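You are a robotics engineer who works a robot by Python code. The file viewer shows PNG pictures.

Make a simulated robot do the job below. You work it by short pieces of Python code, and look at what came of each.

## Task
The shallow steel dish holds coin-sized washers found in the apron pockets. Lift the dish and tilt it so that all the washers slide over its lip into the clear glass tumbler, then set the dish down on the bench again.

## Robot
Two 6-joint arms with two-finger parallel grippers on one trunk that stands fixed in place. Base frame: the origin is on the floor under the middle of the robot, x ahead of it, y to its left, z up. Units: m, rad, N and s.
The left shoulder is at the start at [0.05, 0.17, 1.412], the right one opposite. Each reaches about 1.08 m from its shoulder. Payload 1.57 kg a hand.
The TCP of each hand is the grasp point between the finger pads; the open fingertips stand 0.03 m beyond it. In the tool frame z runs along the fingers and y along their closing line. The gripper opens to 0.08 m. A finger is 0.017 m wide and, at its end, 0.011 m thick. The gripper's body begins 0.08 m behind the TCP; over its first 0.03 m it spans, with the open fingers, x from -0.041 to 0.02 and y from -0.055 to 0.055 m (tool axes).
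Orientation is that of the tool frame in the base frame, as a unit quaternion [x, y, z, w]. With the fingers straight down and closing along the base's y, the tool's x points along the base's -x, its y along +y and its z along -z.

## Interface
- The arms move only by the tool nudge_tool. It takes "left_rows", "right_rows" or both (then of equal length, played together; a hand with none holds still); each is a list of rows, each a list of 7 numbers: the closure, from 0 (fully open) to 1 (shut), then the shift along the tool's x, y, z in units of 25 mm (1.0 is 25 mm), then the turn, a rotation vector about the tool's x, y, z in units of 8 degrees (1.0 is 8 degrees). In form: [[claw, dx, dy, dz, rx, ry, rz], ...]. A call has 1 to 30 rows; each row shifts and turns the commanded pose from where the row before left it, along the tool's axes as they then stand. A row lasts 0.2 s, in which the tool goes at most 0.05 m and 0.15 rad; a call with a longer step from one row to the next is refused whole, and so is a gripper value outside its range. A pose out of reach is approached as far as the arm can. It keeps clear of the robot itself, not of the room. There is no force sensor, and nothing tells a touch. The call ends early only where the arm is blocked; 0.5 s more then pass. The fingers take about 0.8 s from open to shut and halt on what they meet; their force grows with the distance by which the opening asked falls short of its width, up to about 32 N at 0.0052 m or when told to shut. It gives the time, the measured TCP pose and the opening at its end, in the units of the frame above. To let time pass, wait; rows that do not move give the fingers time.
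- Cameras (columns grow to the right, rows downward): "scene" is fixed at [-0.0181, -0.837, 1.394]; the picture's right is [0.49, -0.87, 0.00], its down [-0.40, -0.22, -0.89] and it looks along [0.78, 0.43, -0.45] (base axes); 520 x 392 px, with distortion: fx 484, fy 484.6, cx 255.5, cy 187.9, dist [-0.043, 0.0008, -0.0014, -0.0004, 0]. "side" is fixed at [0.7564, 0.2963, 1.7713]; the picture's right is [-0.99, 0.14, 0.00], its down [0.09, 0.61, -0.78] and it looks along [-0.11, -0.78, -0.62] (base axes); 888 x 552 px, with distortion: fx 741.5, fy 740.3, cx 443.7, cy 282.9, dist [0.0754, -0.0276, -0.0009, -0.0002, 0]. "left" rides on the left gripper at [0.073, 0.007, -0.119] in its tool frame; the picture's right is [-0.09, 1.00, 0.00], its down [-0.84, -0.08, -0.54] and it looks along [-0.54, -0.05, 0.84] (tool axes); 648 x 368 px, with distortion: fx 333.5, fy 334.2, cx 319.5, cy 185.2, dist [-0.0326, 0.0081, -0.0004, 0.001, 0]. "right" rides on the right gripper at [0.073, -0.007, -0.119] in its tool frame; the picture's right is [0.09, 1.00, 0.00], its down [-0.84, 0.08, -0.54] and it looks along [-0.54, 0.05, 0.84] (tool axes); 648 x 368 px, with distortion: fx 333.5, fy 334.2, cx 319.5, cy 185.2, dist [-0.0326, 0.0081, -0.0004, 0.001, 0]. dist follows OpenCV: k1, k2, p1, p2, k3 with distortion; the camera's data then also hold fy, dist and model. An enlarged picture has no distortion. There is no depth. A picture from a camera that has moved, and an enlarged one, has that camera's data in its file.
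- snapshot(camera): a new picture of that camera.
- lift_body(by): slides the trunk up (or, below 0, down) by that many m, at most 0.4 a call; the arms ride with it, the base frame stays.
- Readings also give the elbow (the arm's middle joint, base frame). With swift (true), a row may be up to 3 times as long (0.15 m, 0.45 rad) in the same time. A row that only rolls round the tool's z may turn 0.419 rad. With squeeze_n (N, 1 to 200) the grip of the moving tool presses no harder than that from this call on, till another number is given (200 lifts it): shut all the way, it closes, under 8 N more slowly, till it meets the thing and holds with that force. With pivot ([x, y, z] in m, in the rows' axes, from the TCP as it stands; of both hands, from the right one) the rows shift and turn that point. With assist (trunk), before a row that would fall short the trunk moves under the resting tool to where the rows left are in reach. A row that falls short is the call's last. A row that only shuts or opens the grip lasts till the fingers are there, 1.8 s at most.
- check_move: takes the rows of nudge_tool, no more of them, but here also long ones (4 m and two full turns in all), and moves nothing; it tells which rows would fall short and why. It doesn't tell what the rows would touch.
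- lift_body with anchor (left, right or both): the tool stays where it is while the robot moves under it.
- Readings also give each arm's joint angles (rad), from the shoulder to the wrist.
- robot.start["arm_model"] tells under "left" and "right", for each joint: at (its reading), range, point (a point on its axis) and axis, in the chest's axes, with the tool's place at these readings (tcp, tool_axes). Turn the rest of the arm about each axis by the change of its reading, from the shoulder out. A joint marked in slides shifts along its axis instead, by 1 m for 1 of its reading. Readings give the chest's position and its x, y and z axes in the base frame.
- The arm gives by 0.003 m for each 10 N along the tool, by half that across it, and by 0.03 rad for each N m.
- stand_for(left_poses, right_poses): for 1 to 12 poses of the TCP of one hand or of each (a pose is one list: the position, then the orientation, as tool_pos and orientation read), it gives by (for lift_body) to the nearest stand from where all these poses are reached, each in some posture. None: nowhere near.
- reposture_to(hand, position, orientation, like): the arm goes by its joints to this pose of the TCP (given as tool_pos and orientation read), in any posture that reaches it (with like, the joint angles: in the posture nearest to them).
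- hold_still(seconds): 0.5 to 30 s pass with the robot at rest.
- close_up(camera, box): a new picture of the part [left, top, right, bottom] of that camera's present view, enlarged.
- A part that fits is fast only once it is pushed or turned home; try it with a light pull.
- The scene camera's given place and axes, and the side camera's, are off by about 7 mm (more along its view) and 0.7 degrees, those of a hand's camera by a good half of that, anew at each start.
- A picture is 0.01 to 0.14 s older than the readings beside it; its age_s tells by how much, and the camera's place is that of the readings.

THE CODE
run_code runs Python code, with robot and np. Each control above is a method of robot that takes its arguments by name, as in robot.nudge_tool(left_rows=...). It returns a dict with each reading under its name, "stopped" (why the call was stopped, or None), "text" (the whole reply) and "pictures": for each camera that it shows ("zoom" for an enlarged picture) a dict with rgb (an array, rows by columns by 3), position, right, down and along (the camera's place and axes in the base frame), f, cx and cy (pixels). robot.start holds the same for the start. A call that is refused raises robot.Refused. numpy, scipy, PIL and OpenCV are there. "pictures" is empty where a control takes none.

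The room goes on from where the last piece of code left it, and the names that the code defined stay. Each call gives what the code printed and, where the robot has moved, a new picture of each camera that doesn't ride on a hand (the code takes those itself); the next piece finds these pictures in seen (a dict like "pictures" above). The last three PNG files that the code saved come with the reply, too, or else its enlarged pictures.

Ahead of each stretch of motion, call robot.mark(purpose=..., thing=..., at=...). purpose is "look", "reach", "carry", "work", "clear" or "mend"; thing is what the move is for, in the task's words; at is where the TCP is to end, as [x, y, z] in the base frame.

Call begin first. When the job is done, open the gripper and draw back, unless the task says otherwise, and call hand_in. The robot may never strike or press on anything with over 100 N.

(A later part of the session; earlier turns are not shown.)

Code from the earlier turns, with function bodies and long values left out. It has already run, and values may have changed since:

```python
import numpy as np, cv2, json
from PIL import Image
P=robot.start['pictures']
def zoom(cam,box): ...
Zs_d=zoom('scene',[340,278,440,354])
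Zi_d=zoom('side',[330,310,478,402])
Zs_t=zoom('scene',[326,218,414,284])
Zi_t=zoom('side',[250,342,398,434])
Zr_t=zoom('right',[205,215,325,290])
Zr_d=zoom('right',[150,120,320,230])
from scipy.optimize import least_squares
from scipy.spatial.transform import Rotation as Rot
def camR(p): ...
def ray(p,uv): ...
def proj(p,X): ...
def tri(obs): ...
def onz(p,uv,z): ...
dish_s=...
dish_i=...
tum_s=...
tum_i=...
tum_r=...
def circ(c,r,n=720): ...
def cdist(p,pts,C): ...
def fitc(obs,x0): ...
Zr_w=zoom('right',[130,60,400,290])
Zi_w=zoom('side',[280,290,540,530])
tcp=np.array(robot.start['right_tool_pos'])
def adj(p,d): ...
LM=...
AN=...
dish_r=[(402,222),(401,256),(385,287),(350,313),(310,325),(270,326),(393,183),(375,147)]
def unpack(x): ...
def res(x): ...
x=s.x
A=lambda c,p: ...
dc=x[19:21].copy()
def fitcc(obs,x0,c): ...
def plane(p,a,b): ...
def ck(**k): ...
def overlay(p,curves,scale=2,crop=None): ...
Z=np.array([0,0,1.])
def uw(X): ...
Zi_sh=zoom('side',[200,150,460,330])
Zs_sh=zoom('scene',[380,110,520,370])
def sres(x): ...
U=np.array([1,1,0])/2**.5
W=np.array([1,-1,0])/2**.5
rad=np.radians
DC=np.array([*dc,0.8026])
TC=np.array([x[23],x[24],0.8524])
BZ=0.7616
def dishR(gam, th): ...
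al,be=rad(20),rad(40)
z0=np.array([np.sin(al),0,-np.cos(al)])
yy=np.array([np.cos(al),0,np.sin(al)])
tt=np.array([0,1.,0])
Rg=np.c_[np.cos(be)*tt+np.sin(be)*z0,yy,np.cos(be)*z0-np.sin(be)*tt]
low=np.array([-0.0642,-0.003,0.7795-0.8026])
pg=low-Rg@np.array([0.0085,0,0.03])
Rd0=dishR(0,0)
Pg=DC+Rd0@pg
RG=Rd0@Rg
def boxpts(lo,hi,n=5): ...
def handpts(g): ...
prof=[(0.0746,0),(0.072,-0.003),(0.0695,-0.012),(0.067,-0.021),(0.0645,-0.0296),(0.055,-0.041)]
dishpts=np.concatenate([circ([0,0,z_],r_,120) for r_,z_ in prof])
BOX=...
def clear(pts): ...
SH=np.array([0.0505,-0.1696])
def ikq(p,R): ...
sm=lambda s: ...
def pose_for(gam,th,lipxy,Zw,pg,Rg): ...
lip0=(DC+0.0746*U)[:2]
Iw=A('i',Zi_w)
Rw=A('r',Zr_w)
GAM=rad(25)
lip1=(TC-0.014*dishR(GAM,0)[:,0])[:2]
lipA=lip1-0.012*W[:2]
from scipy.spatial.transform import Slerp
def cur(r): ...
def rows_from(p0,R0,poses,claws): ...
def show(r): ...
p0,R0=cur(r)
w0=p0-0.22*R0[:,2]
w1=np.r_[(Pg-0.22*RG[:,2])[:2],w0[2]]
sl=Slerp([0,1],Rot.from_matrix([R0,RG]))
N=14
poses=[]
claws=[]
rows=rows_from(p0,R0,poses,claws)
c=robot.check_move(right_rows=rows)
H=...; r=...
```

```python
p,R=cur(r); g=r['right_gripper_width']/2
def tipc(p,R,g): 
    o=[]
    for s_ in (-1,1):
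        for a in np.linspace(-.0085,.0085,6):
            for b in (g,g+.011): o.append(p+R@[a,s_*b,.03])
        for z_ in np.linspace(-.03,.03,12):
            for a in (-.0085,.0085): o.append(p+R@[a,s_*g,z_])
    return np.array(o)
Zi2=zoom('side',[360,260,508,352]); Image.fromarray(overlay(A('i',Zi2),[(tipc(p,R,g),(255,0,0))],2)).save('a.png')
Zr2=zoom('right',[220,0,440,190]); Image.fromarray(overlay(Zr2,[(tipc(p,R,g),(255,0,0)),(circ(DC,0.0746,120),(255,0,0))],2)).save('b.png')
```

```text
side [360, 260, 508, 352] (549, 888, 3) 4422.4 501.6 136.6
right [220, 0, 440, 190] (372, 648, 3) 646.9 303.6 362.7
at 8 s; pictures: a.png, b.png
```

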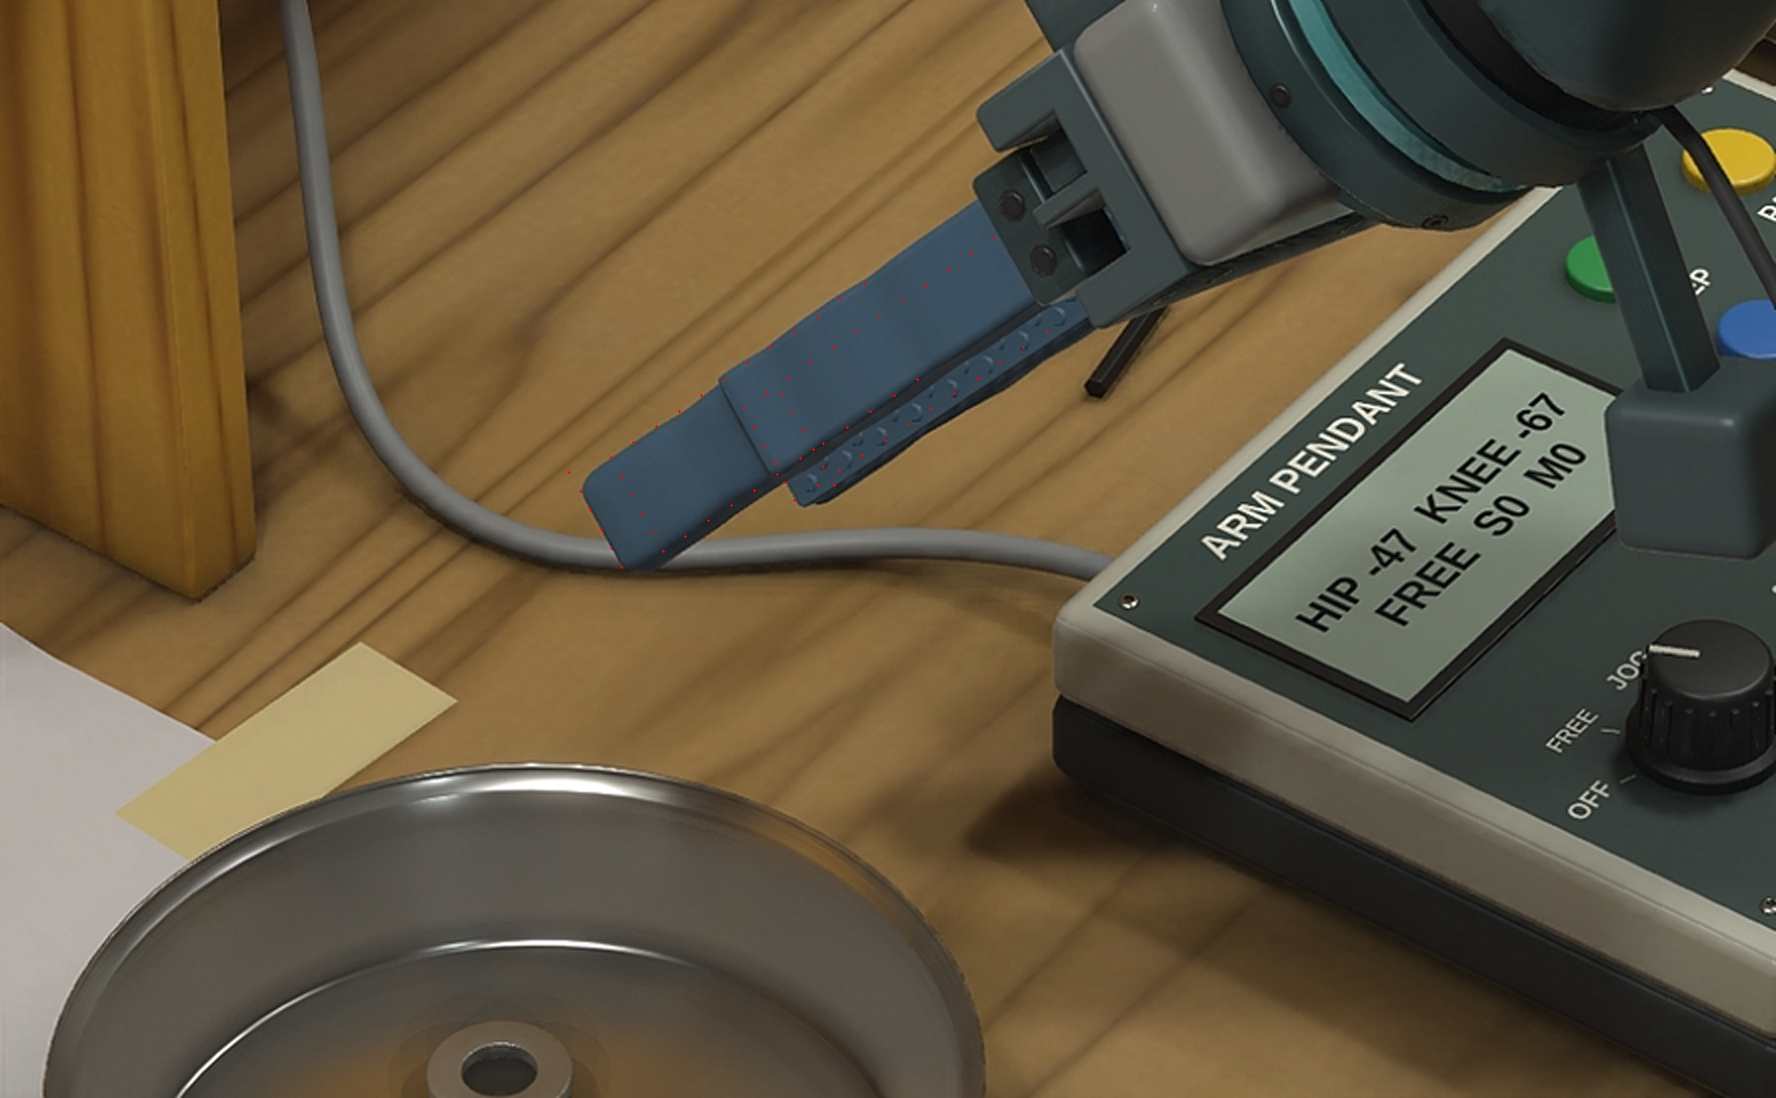

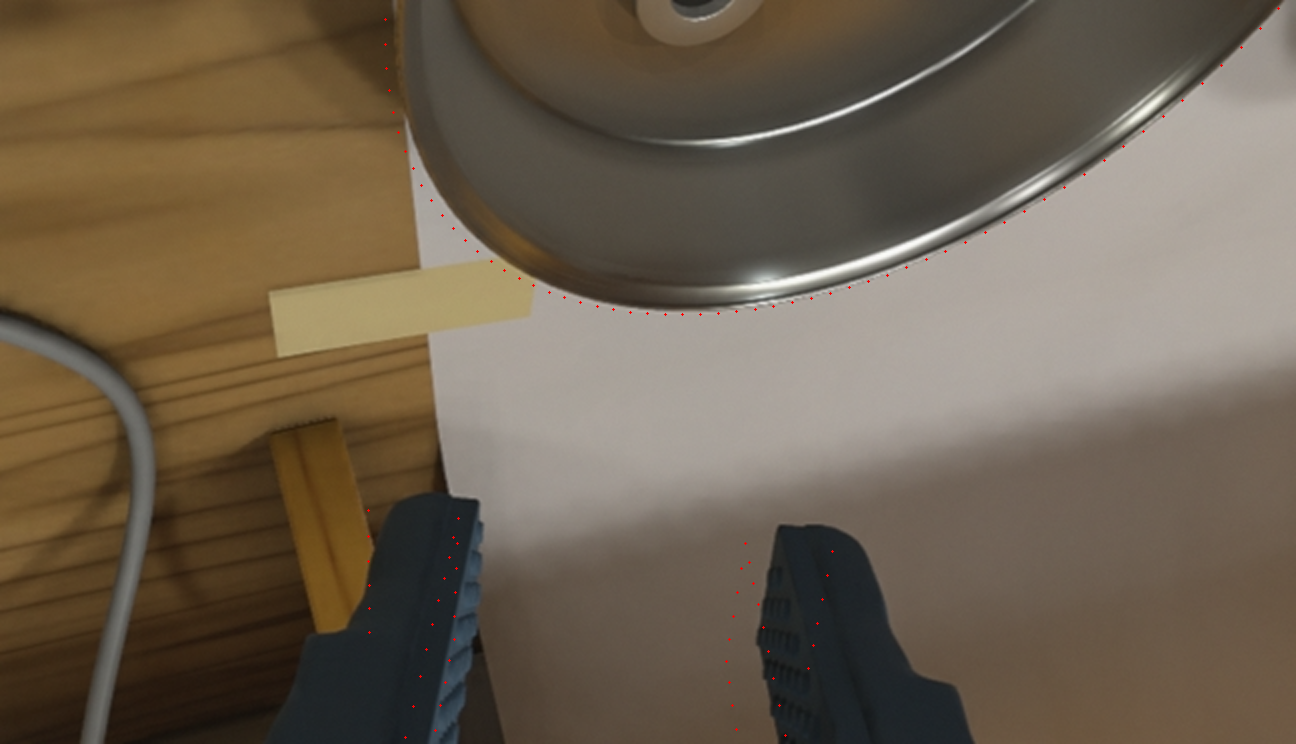

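```python
R_start=Rot.from_quat(robot.start['right_orientation']).as_matrix()
def adjh(pc,d,Rt):  # mount error in the tool frame
    return adj(pc,np.r_[Rt@d[:3],Rt@d[3:]])
h2=lambda a,b:((a+.5)/2-.5,(b+.5)/2-.5)
p_h,R_h,g_h=p.copy(),R.copy(),g
dish_r2=[h2(*q) for q in [(394,20),(404,115),(440,195),(500,260),(590,298),(690,310),(800,299),(920,258),(1050,193),(1170,110),(1270,12)]]
tum_r2=[h2(*q) for q in [(1110,180),(1130,187),(1180,175),(1250,146),(1150,142),(1220,98),(1290,62)]]
LM2=[(b,[(c,pp,uv,R_start) for c,pp,uv in o]) for b,o in LM]
LM2[4][1].append(('r',Zr2,h2(270,293),R_h)); LM2[5][1].append(('r',Zr2,h2(278,356),R_h)); LM2[6][1].append(('r',Zr2,h2(530,316),R_h))
LM2[4][1].append(('i',Zi2,h2(457,701),None)); LM2[5][1].append(('i',Zi2,h2(361,642),None)); LM2[6][1].append(('i',Zi2,h2(116,813),None))
AN2=[(c,pp,X,uv,None,3) for c,pp,X,uv in AN]+[
 ('r',Zr2,p_h+R_h@[.0085,-g_h,.03],h2(479,499),R_h,1.5),('r',Zr2,p_h+R_h@[.0085,g_h,.03],h2(778,526),R_h,1.5),
 ('r',P['right'],tcp+R_start@[.0085,-.04,.03],h2(481,248),R_start,1),('r',P['right'],tcp+R_start@[.0085,.04,.03],h2(818,277),R_start,1),
 ('i',Zi2,p_h+R_h@[.0085,-g_h,.03],h2(804,507),None,3),('i',Zi2,p_h+R_h@[.0085,g_h+.011,.03],h2(622,573),None,3),('i',Zi2,p_h+R_h@[-.0085,g_h+.011,.03],h2(577,484),None,3)]
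def res2(x):
    Dd=unpack(x); r_=[]
    cam=lambda c,pp,Rt: adjh(pp,Dd[c],Rt) if c=='r' else adj(pp,Dd[c])
    for k,s_ in (('s',1),('i',1),('r',0.55)):
        r_+=list(Dd[k][:3]/(0.005*s_))+list(Dd[k][3:]/(0.008*s_))
    X=x[27:].reshape(-1,3)
    for (b,o),Xi in zip(LM2,X):
        for c,pp,uv,Rt in o: r_+=list((proj(cam(c,pp,Rt),Xi)[0]-uv)/(2.0 if pp is Zi2 else 1.0))
        if b: r_.append((Xi[2]-x[18])/0.0005)
    for c,pp,Xa,uv,Rt,sg in AN2: r_+=list((proj(cam(c,pp,Rt),Xa)[0]-uv)/sg)
    for c,pp,pts,Rt in (('s',Zs_d,dish_s,None),('i',Zi_d,dish_i,None),('r',Zr_d,dish_r,R_start),('r',Zr2,dish_r2,R_h)):
        r_+=list(cdist(cam(c,pp,Rt),pts,circ(x[19:22],x[22],240))/2)
    for c,pp,pts,Rt in (('s',Zs_t,tum_s,None),('i',Zi_t,tum_i,None),('r',Zr_t,tum_r,R_start),('r',H,tum_r2,R_h)):
        r_+=list(cdist(cam(c,pp,Rt),pts,circ(x[23:26],x[26],240))/2)
    return np.array(r_)
s2=least_squares(res2,x,x_scale=0.01,loss='soft_l1'); x2=s2.x; D2=unpack(x2)
print(D2); print('bench',x2[18],'dish',x2[19:23],'tum',x2[23:27]); print(x2[27:].reshape(-1,3)[-3:]); print(np.std(s2.fun),np.abs(s2.fun).max())
print(np.sqrt(np.diag(np.linalg.inv(s2.jac.T@s2.jac)))[18:27])
print('shift uw',uw(x2[19:22]-DC),'tcp off',uw(p_h-Pg))
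```

```text
{'s': array([ 0.0022,  0.0019,  0.0048, -0.0176,  0.0029,  0.0031]), 'i': array([-0.0016, -0.    ,  0.0026, -0.0024, -0.0049, -0.0063]), 'r': array([-0.0026, -0.0023,  0.0008,  0.001 ,  0.0006,  0.0036])}
bench 0.7606192972653847 dish [ 0.6846 -0.7297  0.8018  0.0748] tum [ 0.8357 -0.6419  0.8519  0.04  ]
[[ 0.695  -0.7188  0.7759]
 [ 0.6563 -0.7299  0.7765]
 [ 0.6849 -0.7579  0.7766]]
0.7812652177203481 5.406161403405207
[0.0009 0.0007 0.0006 0.0007 0.0002 0.0009 0.0007 0.0008 0.0002]
shift uw [-0.0011  0.0025 -0.0008] tcp off [-0.0002  0.0021  0.0913]
at 8 s; pictures: none, as the robot has not moved
```

```python
D=D2; DC=x2[19:22].copy(); TC=x2[23:26].copy(); BZ=x2[18]; dc=DC[:2]
r=robot.lift_body(by=-0.092); show(r)
p,R=cur(r); print('tcp in dish',Rd0.T@(p-DC),pg)
def hand(r):
    return adjh(robot.snapshot(camera='right')['pictures']['right'],D['r'],cur(r)[1])
H=hand(r)
Image.fromarray(overlay(H,[(circ(DC,0.0748,120),(255,0,0)),(circ(TC,0.04,60),(0,0,255)),(tipc(p,R,g),(255,255,0))],2)).save('h.png')
Zi3=zoom('side',[340,300,488,392]); Image.fromarray(overlay(A('i',Zi3),[(tipc(p,R,g),(255,0,0))],2)).save('a.png')
```

```text
stopped None t 9.3 tcp [ 0.6247 -0.7732  0.8021] wrist [ 0.4838 -0.7134  0.9601] open 0.0358 q [0.897, 0.0, 0.15, 0.143, 0.435, -0.911, -0.14] chest [0.0016, -0.0013, 0.962]
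tcp in dish [-0.0731  0.0116  0.0003] [-0.0739  0.0098  0.0036]
side [340, 300, 488, 392] (549, 888, 3) 4426.3 620.7 -102.4
at 9 s; pictures: scene, side, h.png, a.png
```

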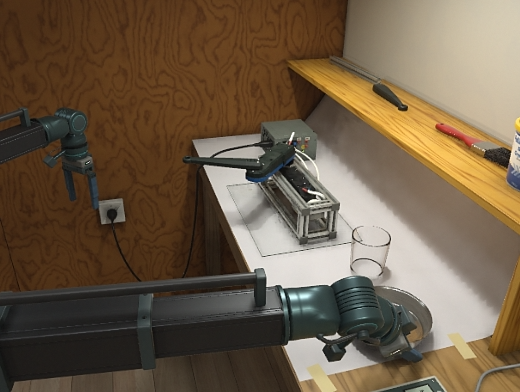

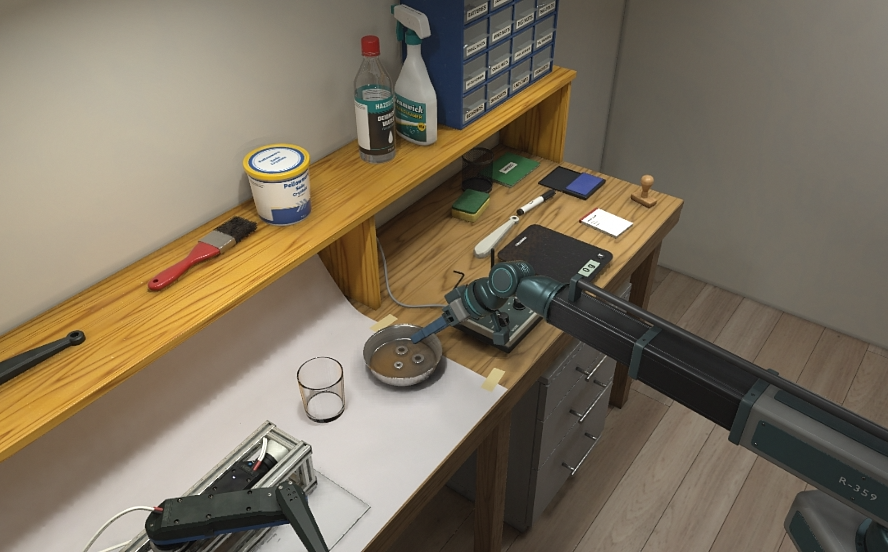

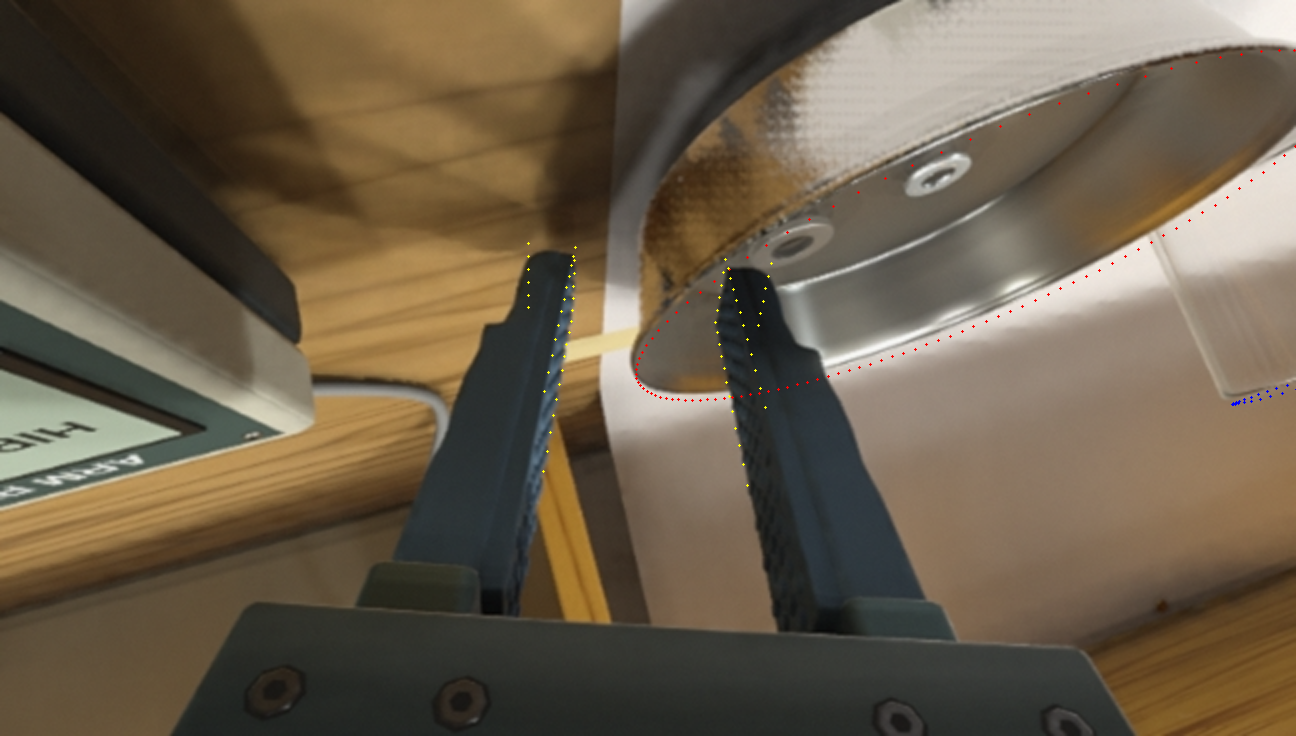

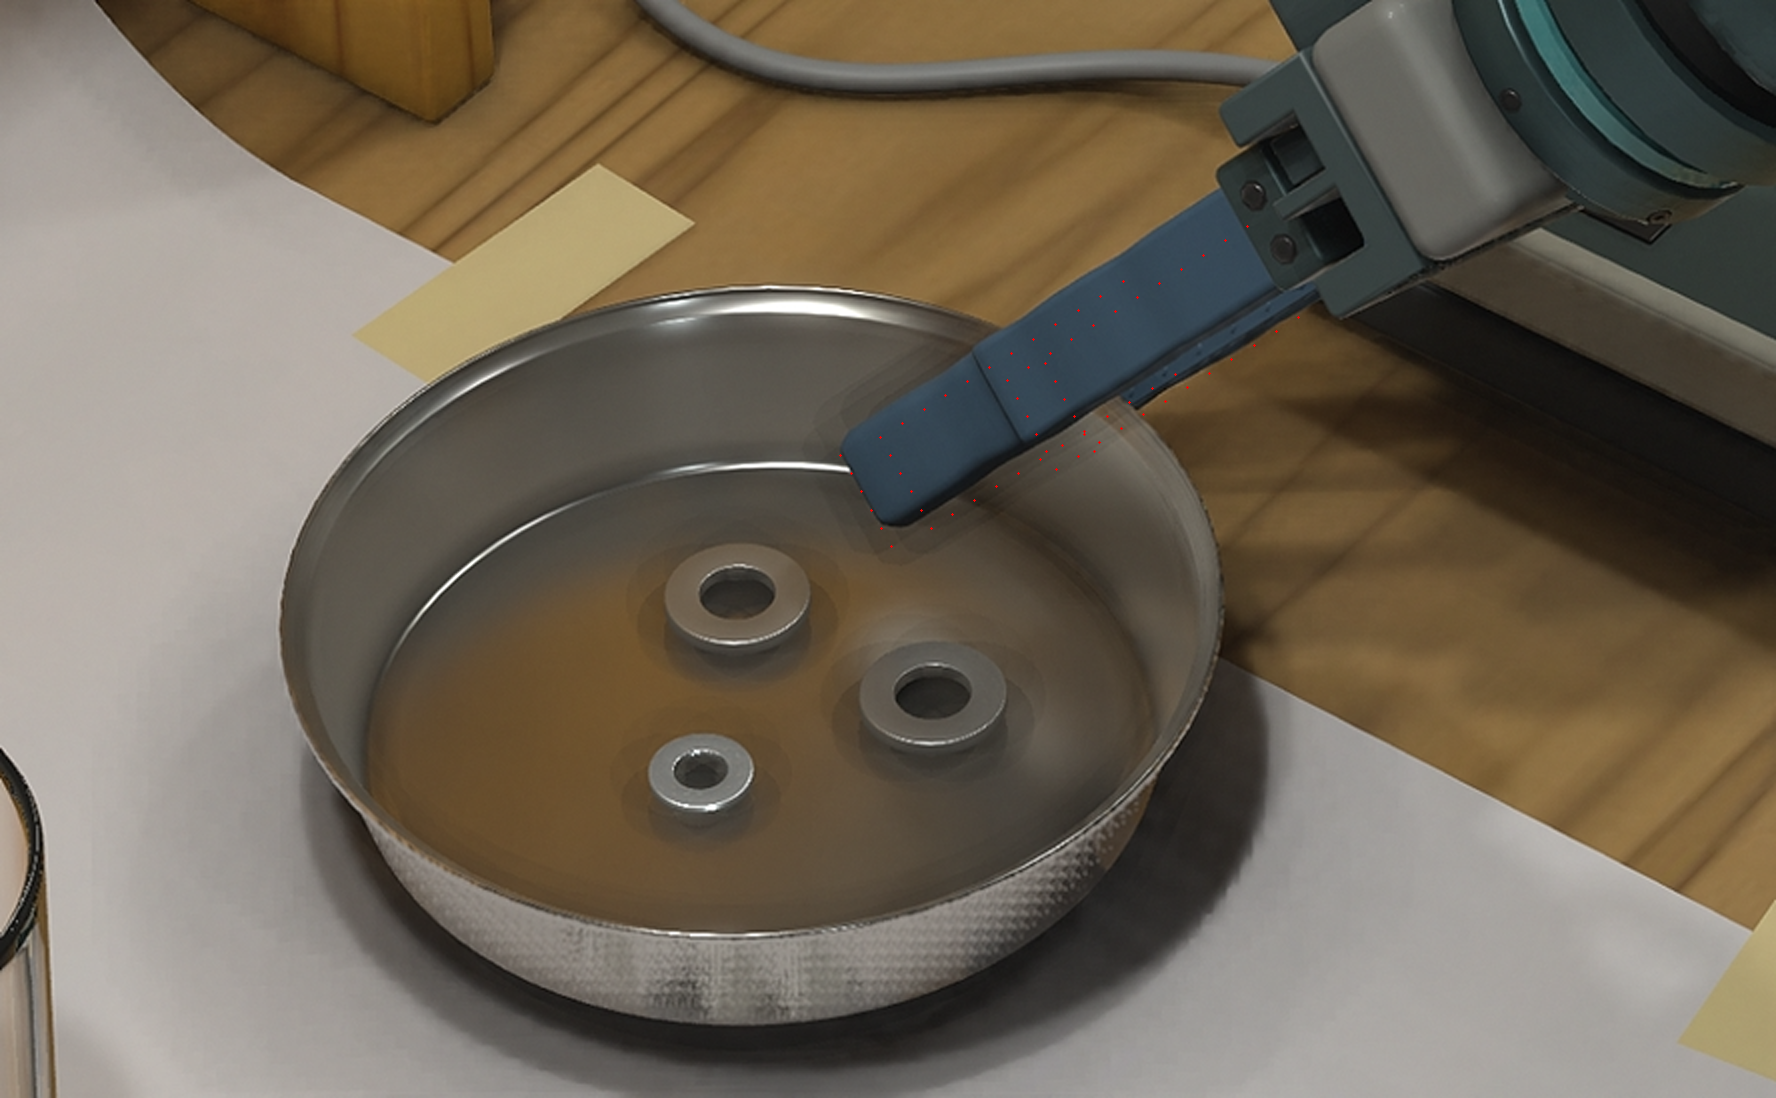

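```python
r=robot.nudge_tool(right_rows=[[1,0,0,0,0,0,0]]); show(r)
p,R=cur(r); g=r['right_gripper_width']/2
H=hand(r)
Image.fromarray(overlay(H,[(circ(DC,0.0748,120),(255,0,0))],2)).save('h.png')
Zi3=zoom('side',[340,300,488,392]); Image.fromarray(overlay(A('i',Zi3),[(circ(DC,0.0748,120),(255,0,0))],2)).save('a.png')
```

```text
stopped None t 10.7 tcp [ 0.6261 -0.7734  0.8048] wrist [ 0.4851 -0.7139  0.9628] open 0.0035 q [0.897, 0.0, 0.15, 0.145, 0.433, -0.911, -0.134] chest [0.001, -0.0002, 0.9635]
side [340, 300, 488, 392] (549, 888, 3) 4426.3 620.7 -102.4
at 11 s; pictures: scene, side, h.png, a.png
```

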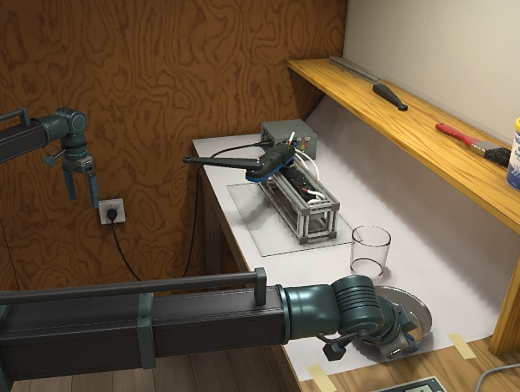

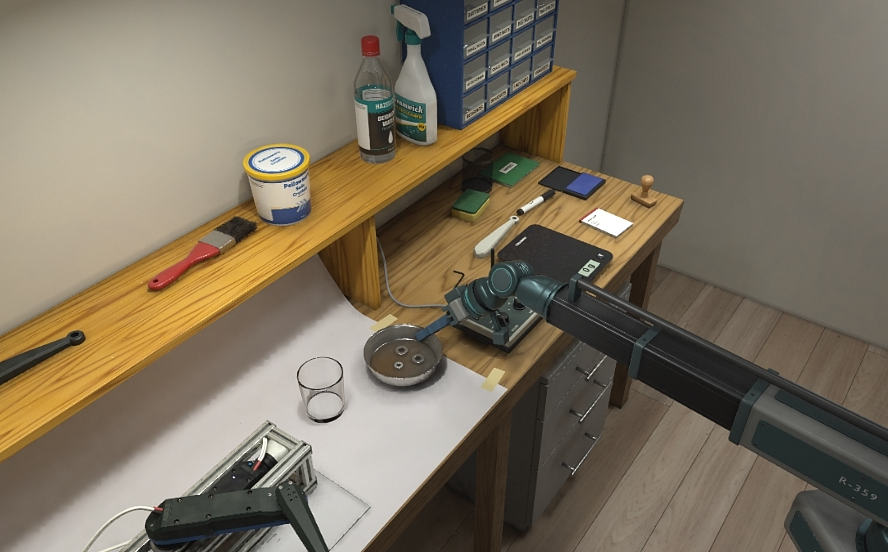

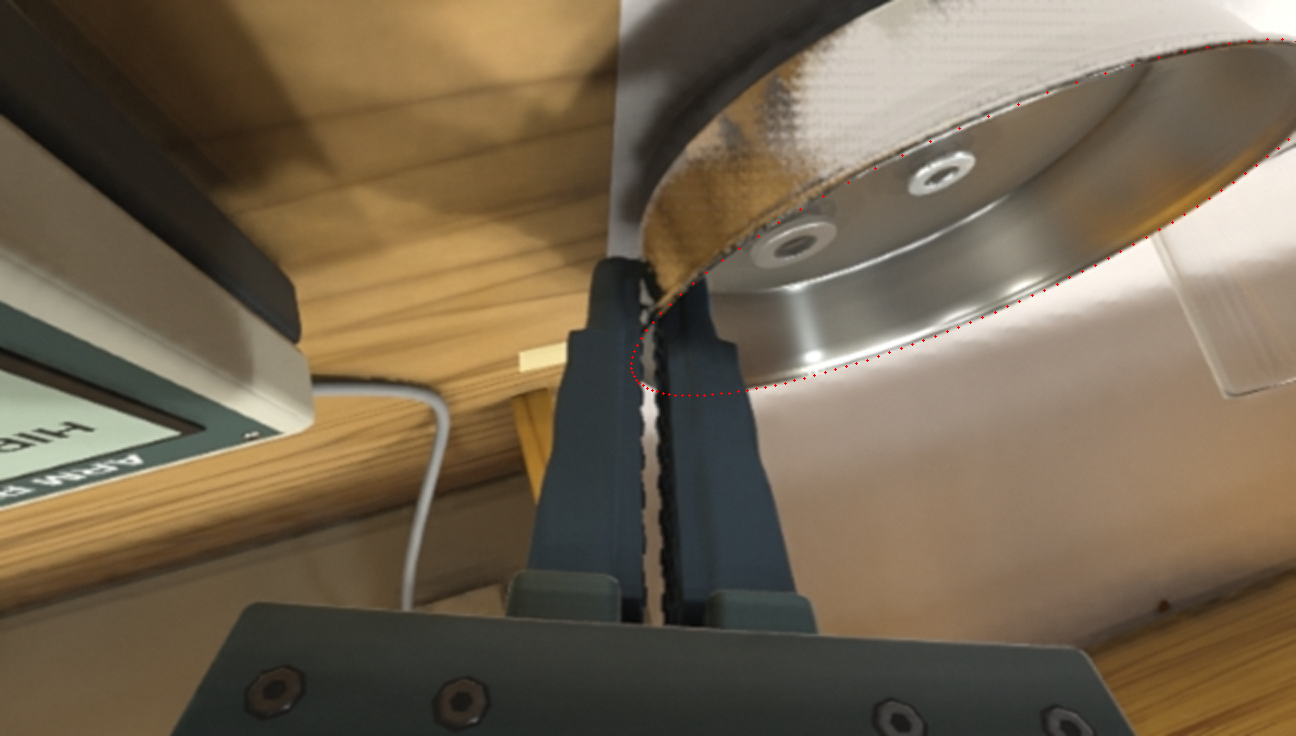

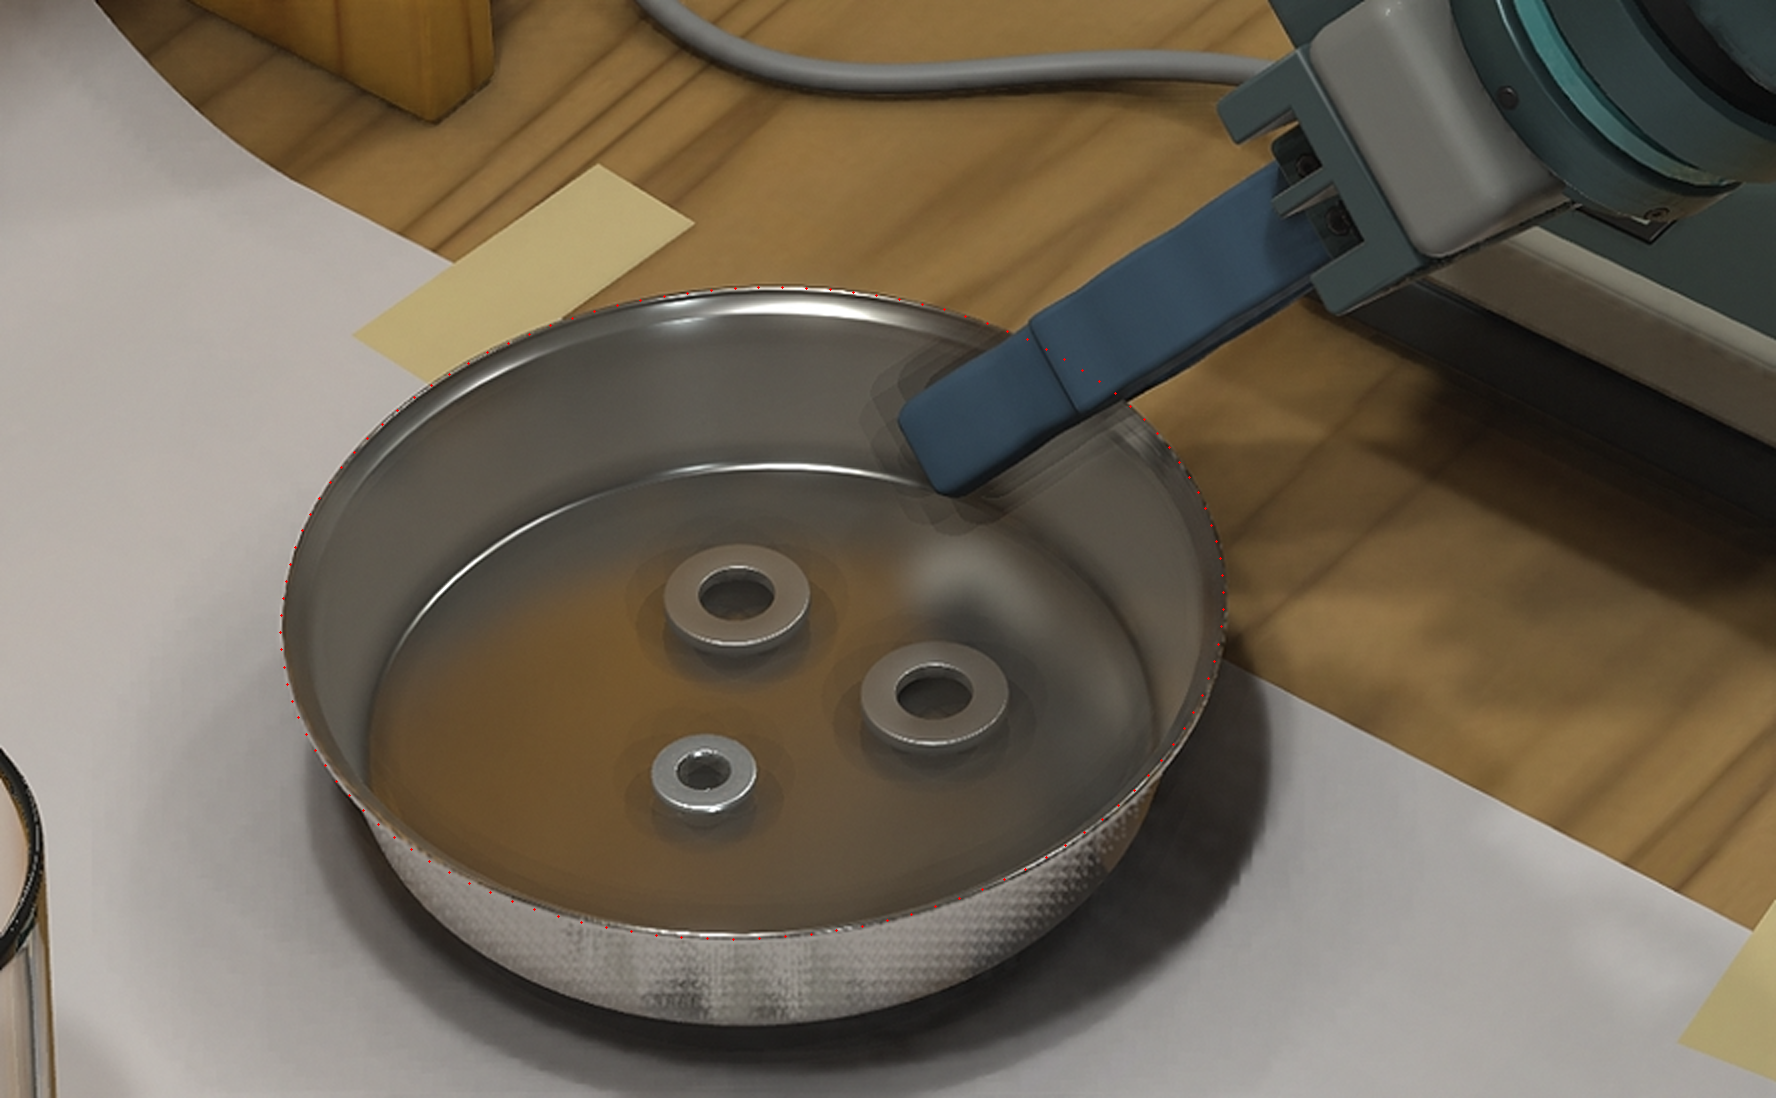

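```python
r_grasp=r; Pgr,RGr=cur(r)
robot.mark(purpose='carry',thing='steel dish',at=(Pgr+[0,0,0.175]).tolist())
r=robot.lift_body(by=0.175); show(r)
p,R=cur(r)
Cd=DC+[0,0,0.175]
H=hand(r)
Image.fromarray(overlay(H,[(circ(Cd,0.0748,120),(255,0,0))],2)).save('h.png')
uv=proj(A('i',P['side']),Cd)[0]
Zi4=zoom('side',[int(uv[0]-74),int(uv[1]-46),int(uv[0]+74),int(uv[1]+46)]); Image.fromarray(overlay(A('i',Zi4),[(circ(Cd,0.0748,120),(255,0,0))],2)).save('a.png')
uv=proj(A('s',P['scene']),Cd)[0]
Zs4=zoom('scene',[int(uv[0]-64),int(uv[1]-48),int(uv[0]+64),int(uv[1]+48)]); Image.fromarray(overlay(A('s',Zs4),[(circ(Cd,0.0748,120),(255,0,0))],2)).save('b.png')
```

```text
stopped None t 13.3 tcp [ 0.6256 -0.772   0.9798] wrist [ 0.4843 -0.7127  1.1377] open 0.0035 q [0.899, 0.0, 0.15, 0.143, 0.438, -0.913, -0.138] chest [0.0014, -0.0019, 1.1381]
side [324, 231, 472, 323] (549, 888, 3) 4422.4 715.6 309.9
scene [341, 182, 469, 278] (392, 520, 3) 1931.8 -342.0 25.5
at 13 s; pictures: scene, side, h.png, a.png, b.png
```

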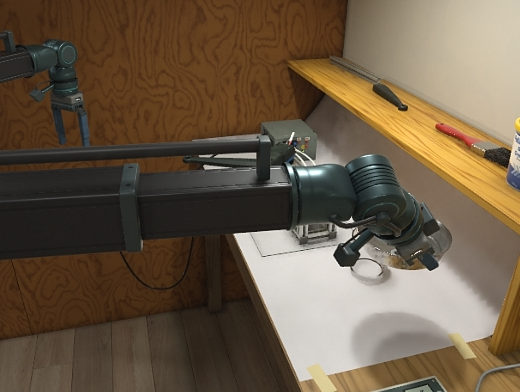

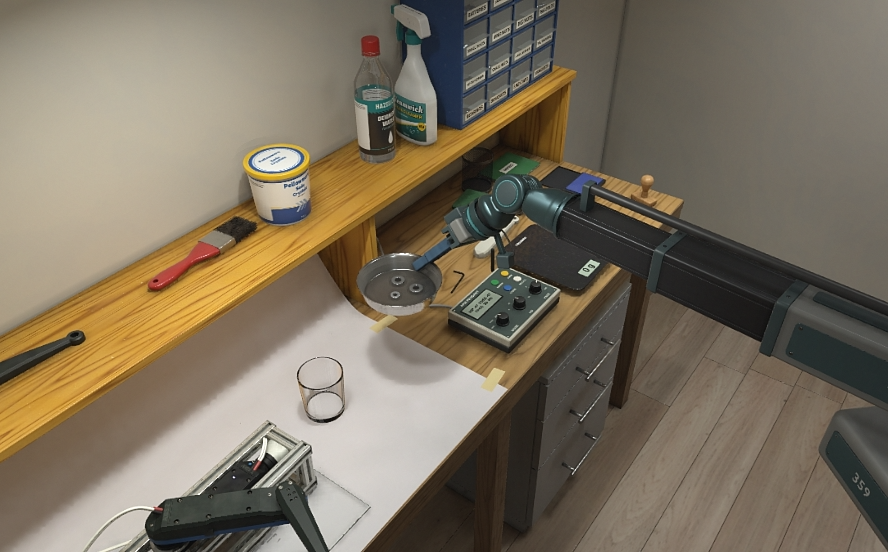

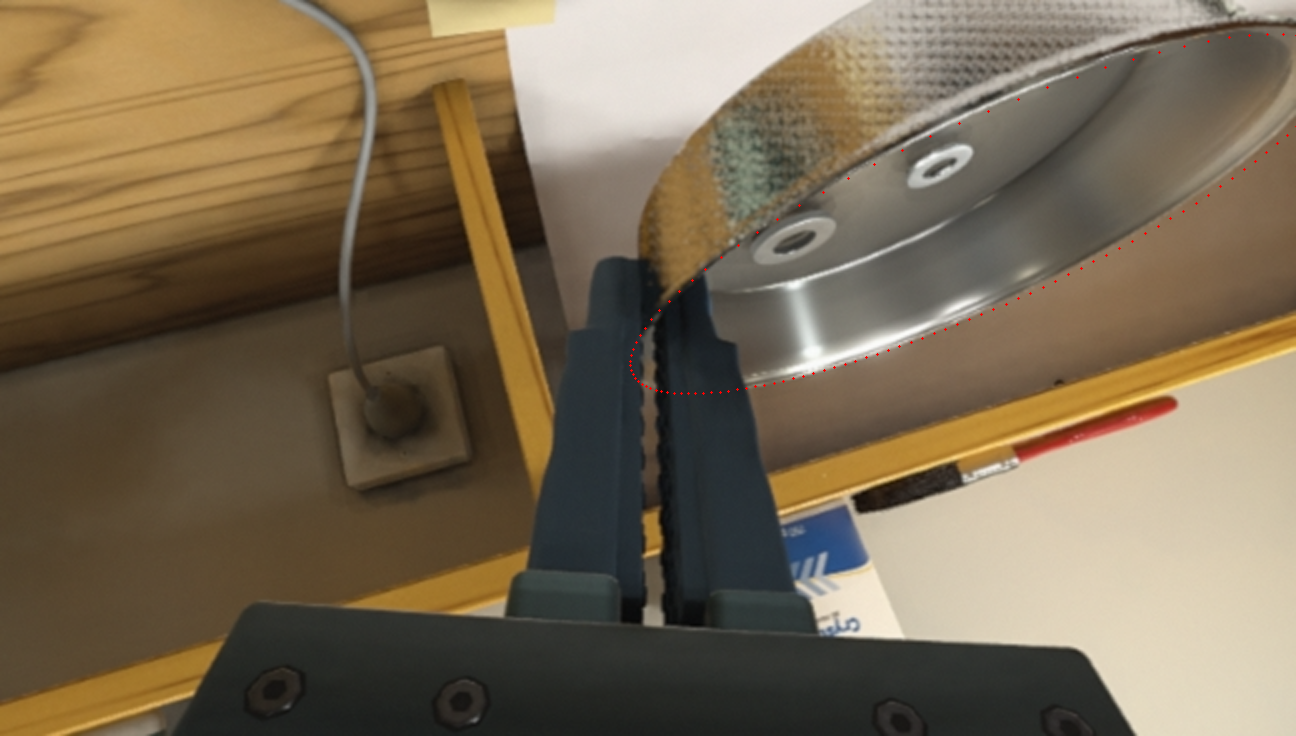

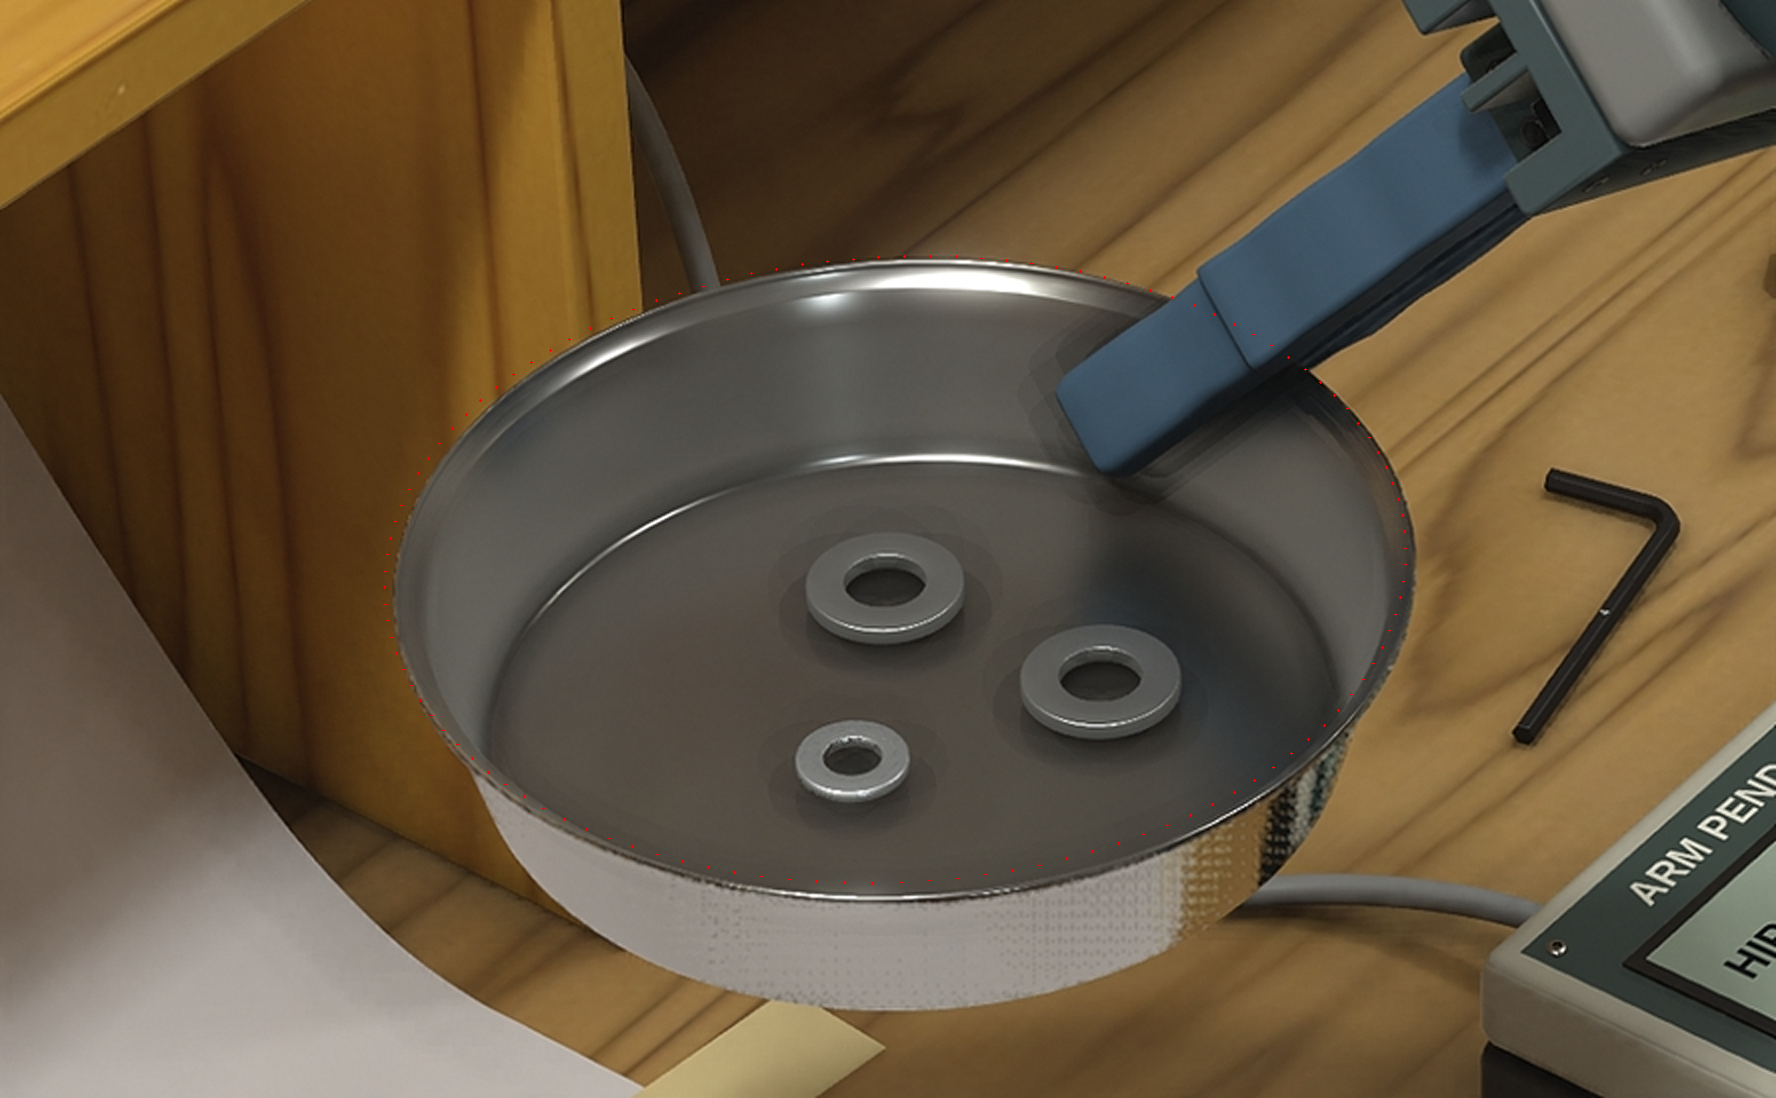

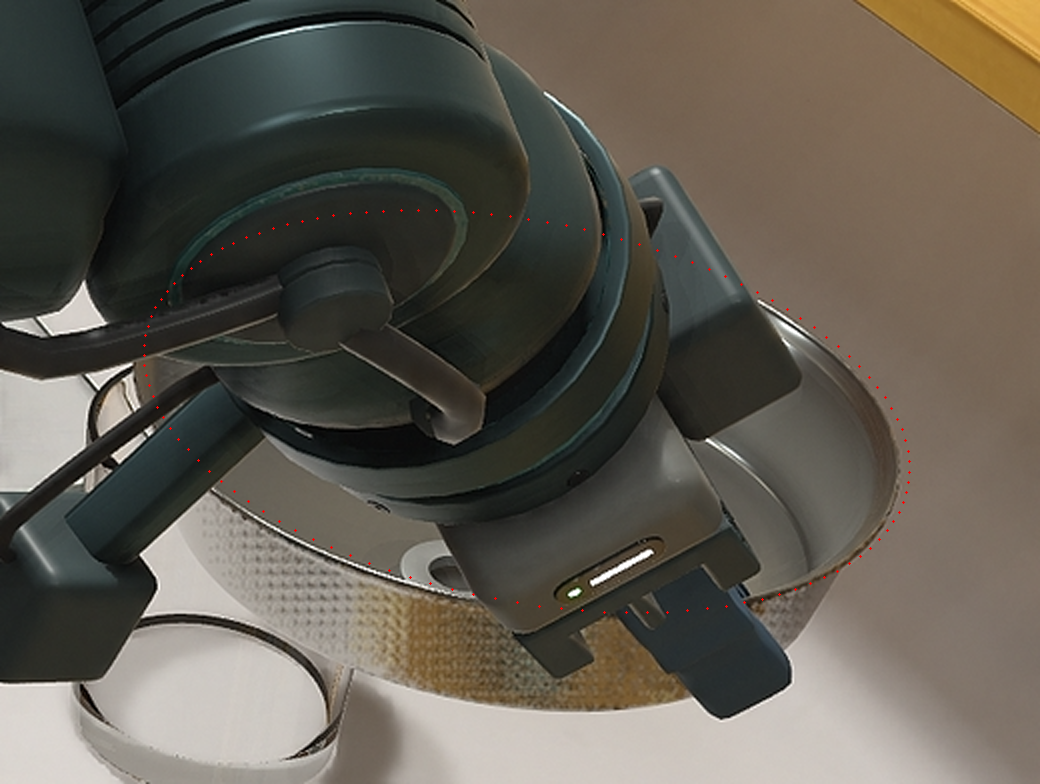

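```python
def circ3(c,Rd,rr,n=240):
    t=np.linspace(0,2*np.pi,n); return c+np.c_[rr*np.cos(t),rr*np.sin(t),0*t]@Rd.T
def fitdish(obs,c0,Rd):
    def f(v):
        Rn=Rd@Rot.from_rotvec([v[3],v[4],0]).as_matrix()
        return np.concatenate([cdist(pp,[h2(*q) for q in pts],circ3(c0+v[:3],Rn,0.0748))*np.linalg.norm(pp['position']-c0)/pp['f']*1000 for pp,pts in obs])
    s_=least_squares(f,np.zeros(5),x_scale=0.01,loss='soft_l1'); v=s_.x
    print('dish fit shift',v[:3],'tilt',np.degrees(v[3:]),'rms mm',np.std(s_.fun))
    return c0+v[:3],Rd@Rot.from_rotvec([v[3],v[4],0]).as_matrix()
oi=[(393,600),(420,495),(500,398),(620,322),(760,274),(920,259),(1060,269),(1170,297),(1340,393),(1400,480),(1417,570),(1385,690),(1290,785),(1170,847),(1030,888),(880,901),(720,884),(570,836),(460,756)]
os_=[(765,302),(840,360),(888,425),(900,470),(880,530),(830,574),(770,600),(400,577),(300,540),(225,498),(135,370)]
oh=[(700,272),(800,195),(900,138),(1000,93),(1120,48),(1230,22),(1285,120),(1200,187),(1100,250),(980,310),(860,356),(760,383)]
c_now,Rd_now=fitdish([(A('i',Zi4),oi),(A('s',Zs4),os_),(H,oh)],Cd,Rd0)
pg2=Rd_now.T@(p-c_now); Rg2=Rd_now.T@R; print(pg2)
def sres(v):
    L=np.array([U*t+W*v[0]+Z*v[1] for t in np.linspace(-0.3,0.5,50)]);L2=L+Z*v[2]
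    return np.r_[cdist(A('i',Zi_sh),[(50,547),(402,316),(578,197)],L)/3,cdist(A('s',Zs_sh),[(244,0),(400,115),(508,197)],L),cdist(H,[h2(1296,314),h2(770,478),h2(345,603)],L),cdist(H,[h2(1296,350),h2(785,515)],L2)]
s_=least_squares(sres,[1.14,1.0,.02]);print('shelf',s_.x,s_.fun)
```

```text
dish fit shift [-0.0013  0.0012 -0.0011] tilt [-0.342   1.0363] rms mm 0.4925073699505071
[-0.0716  0.01    0.0029]
shelf [1.1371 1.0022 0.0167] [ 2.802   0.5563  0.3984  1.6581 -0.2813 -3.5574 -0.1914  0.8197 -0.1184
 -0.4294  0.3684]
at 13 s; pictures: none, as the robot has not moved
```

```python
BOX['shelf']=([-1,1.135,.997],[1.2,1.4,1.025])
GAM=rad(28); dP=dishR(GAM,0)[:,0]
lip1=(TC-0.014*dP)[:2]; lipA=lip1-0.009*W[:2]
p0,R0=cur(r); Zw=(p0-0.22*R0[:,2])[2]
lip0=(c_now+0.0746*Rd_now[:,0])[:2]
E=Rot.from_matrix(Rd0.T@Rd_now).as_rotvec()
def pose_Rd(Rd,lipxy,Zw,pg,Rg):
    R=Rd@Rg; lip=Rd@np.array([0.0746,0,0]); wr=Rd@pg-0.22*R[:,2]
    c=np.r_[np.array(lipxy)-lip[:2],Zw-wr[2]]
    return c+Rd@pg,R,c,Rd
N=28;poses=[];mins={}
for i in range(1,N+1):
    k=0.75*sm(i/N)+0.25*i/N; kk=sm(i/N/0.9)
    l=lip0+((lipA-lip0)@U[:2])*U[:2]*kk+((lipA-lip0)@W[:2])*W[:2]*k
    Rd=dishR(GAM*k,rad(74)*k)@Rot.from_rotvec(E*(1-k)).as_matrix()
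    p_,R_,c_,_=pose_Rd(Rd,l,Zw,pg2,Rg2); poses.append((p_,R_))
    for a,b in clear(np.r_[p_+handpts(.002)@R_.T,c_+dishpts@Rd.T]).items(): mins[a]=min(mins.get(a,9),b)
print(mins,'lip',c_+Rd[:,0]*.0746-TC)
rows=rows_from(p0,R0,poses,[1]*N)
c=robot.check_move(right_rows=rows); print(c['text'])
def look(r,tag=''):
    global H,Zi5,Zs5,c_now,Rd_now
    p,R=cur(r); Rd_now=R@Rg2.T; c_now=p-Rd_now@pg2
    cv=[(circ3(c_now,Rd_now,0.0748,90),(255,0,0)),(circ(TC,0.04,40),(0,0,255))]
    H=hand(r); Image.fromarray(overlay(H,cv,2)).save('h.png')
    m=TC+[0,0,0.02]
    uv=proj(A('i',P['side']),m)[0]; Zi5=A('i',zoom('side',[int(uv[0]-100),int(uv[1]-62),int(uv[0]+100),int(uv[1]+62)])); Image.fromarray(overlay(Zi5,cv,2)).save('a.png')
    uv=proj(A('s',P['scene']),m)[0]; Zs5=A('s',zoom('scene',[int(uv[0]-70),int(uv[1]-52),int(uv[0]+70),int(uv[1]+54)])); Image.fromarray(overlay(Zs5,cv,2)).save('b.png')
    l=c_now+Rd_now[:,0]*.0746-TC; print('tilt',np.degrees(np.arccos(Rd_now[2,2])),'lip d,t,z',dishR(GAM,0).T@l)
if 'every row' in c['text'] and min(mins.values())>0.012:
    robot.mark(purpose='work',thing='tilt the steel dish over the glass tumbler',at=poses[-1][0].tolist())
    r=robot.nudge_tool(right_rows=rows); show(r); look(r)
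```

```text
{'shelf': 0.018, 'post': 0.093, 'frame': 0.127, 'leg': 0.198, 'pend': 0.153, 'bench': 0.101, 'knob': 0.166, 'tumb': 0.018} lip [-0.0105 -0.007   0.0425]
every row is in reach
stopped None t 19.4 tcp [ 0.8048 -0.6832  1.0372] wrist [ 0.7088 -0.5131  1.1385] open 0.0034 q [0.482, 0.0, 0.175, 0.168, -0.812, -0.733, -0.155] chest [0.0017, -0.0016, 1.1382]
side [218, 302, 418, 426] (549, 888, 3) 3287.0 997.5 -84.7
scene [302, 175, 442, 281] (392, 520, 3) 1773.9 -170.2 47.2
tilt 73.7811990300503 lip d,t,z [-0.0104  0.0063  0.0441]
at 19 s; pictures: scene, side, h.png, a.png, b.png
```

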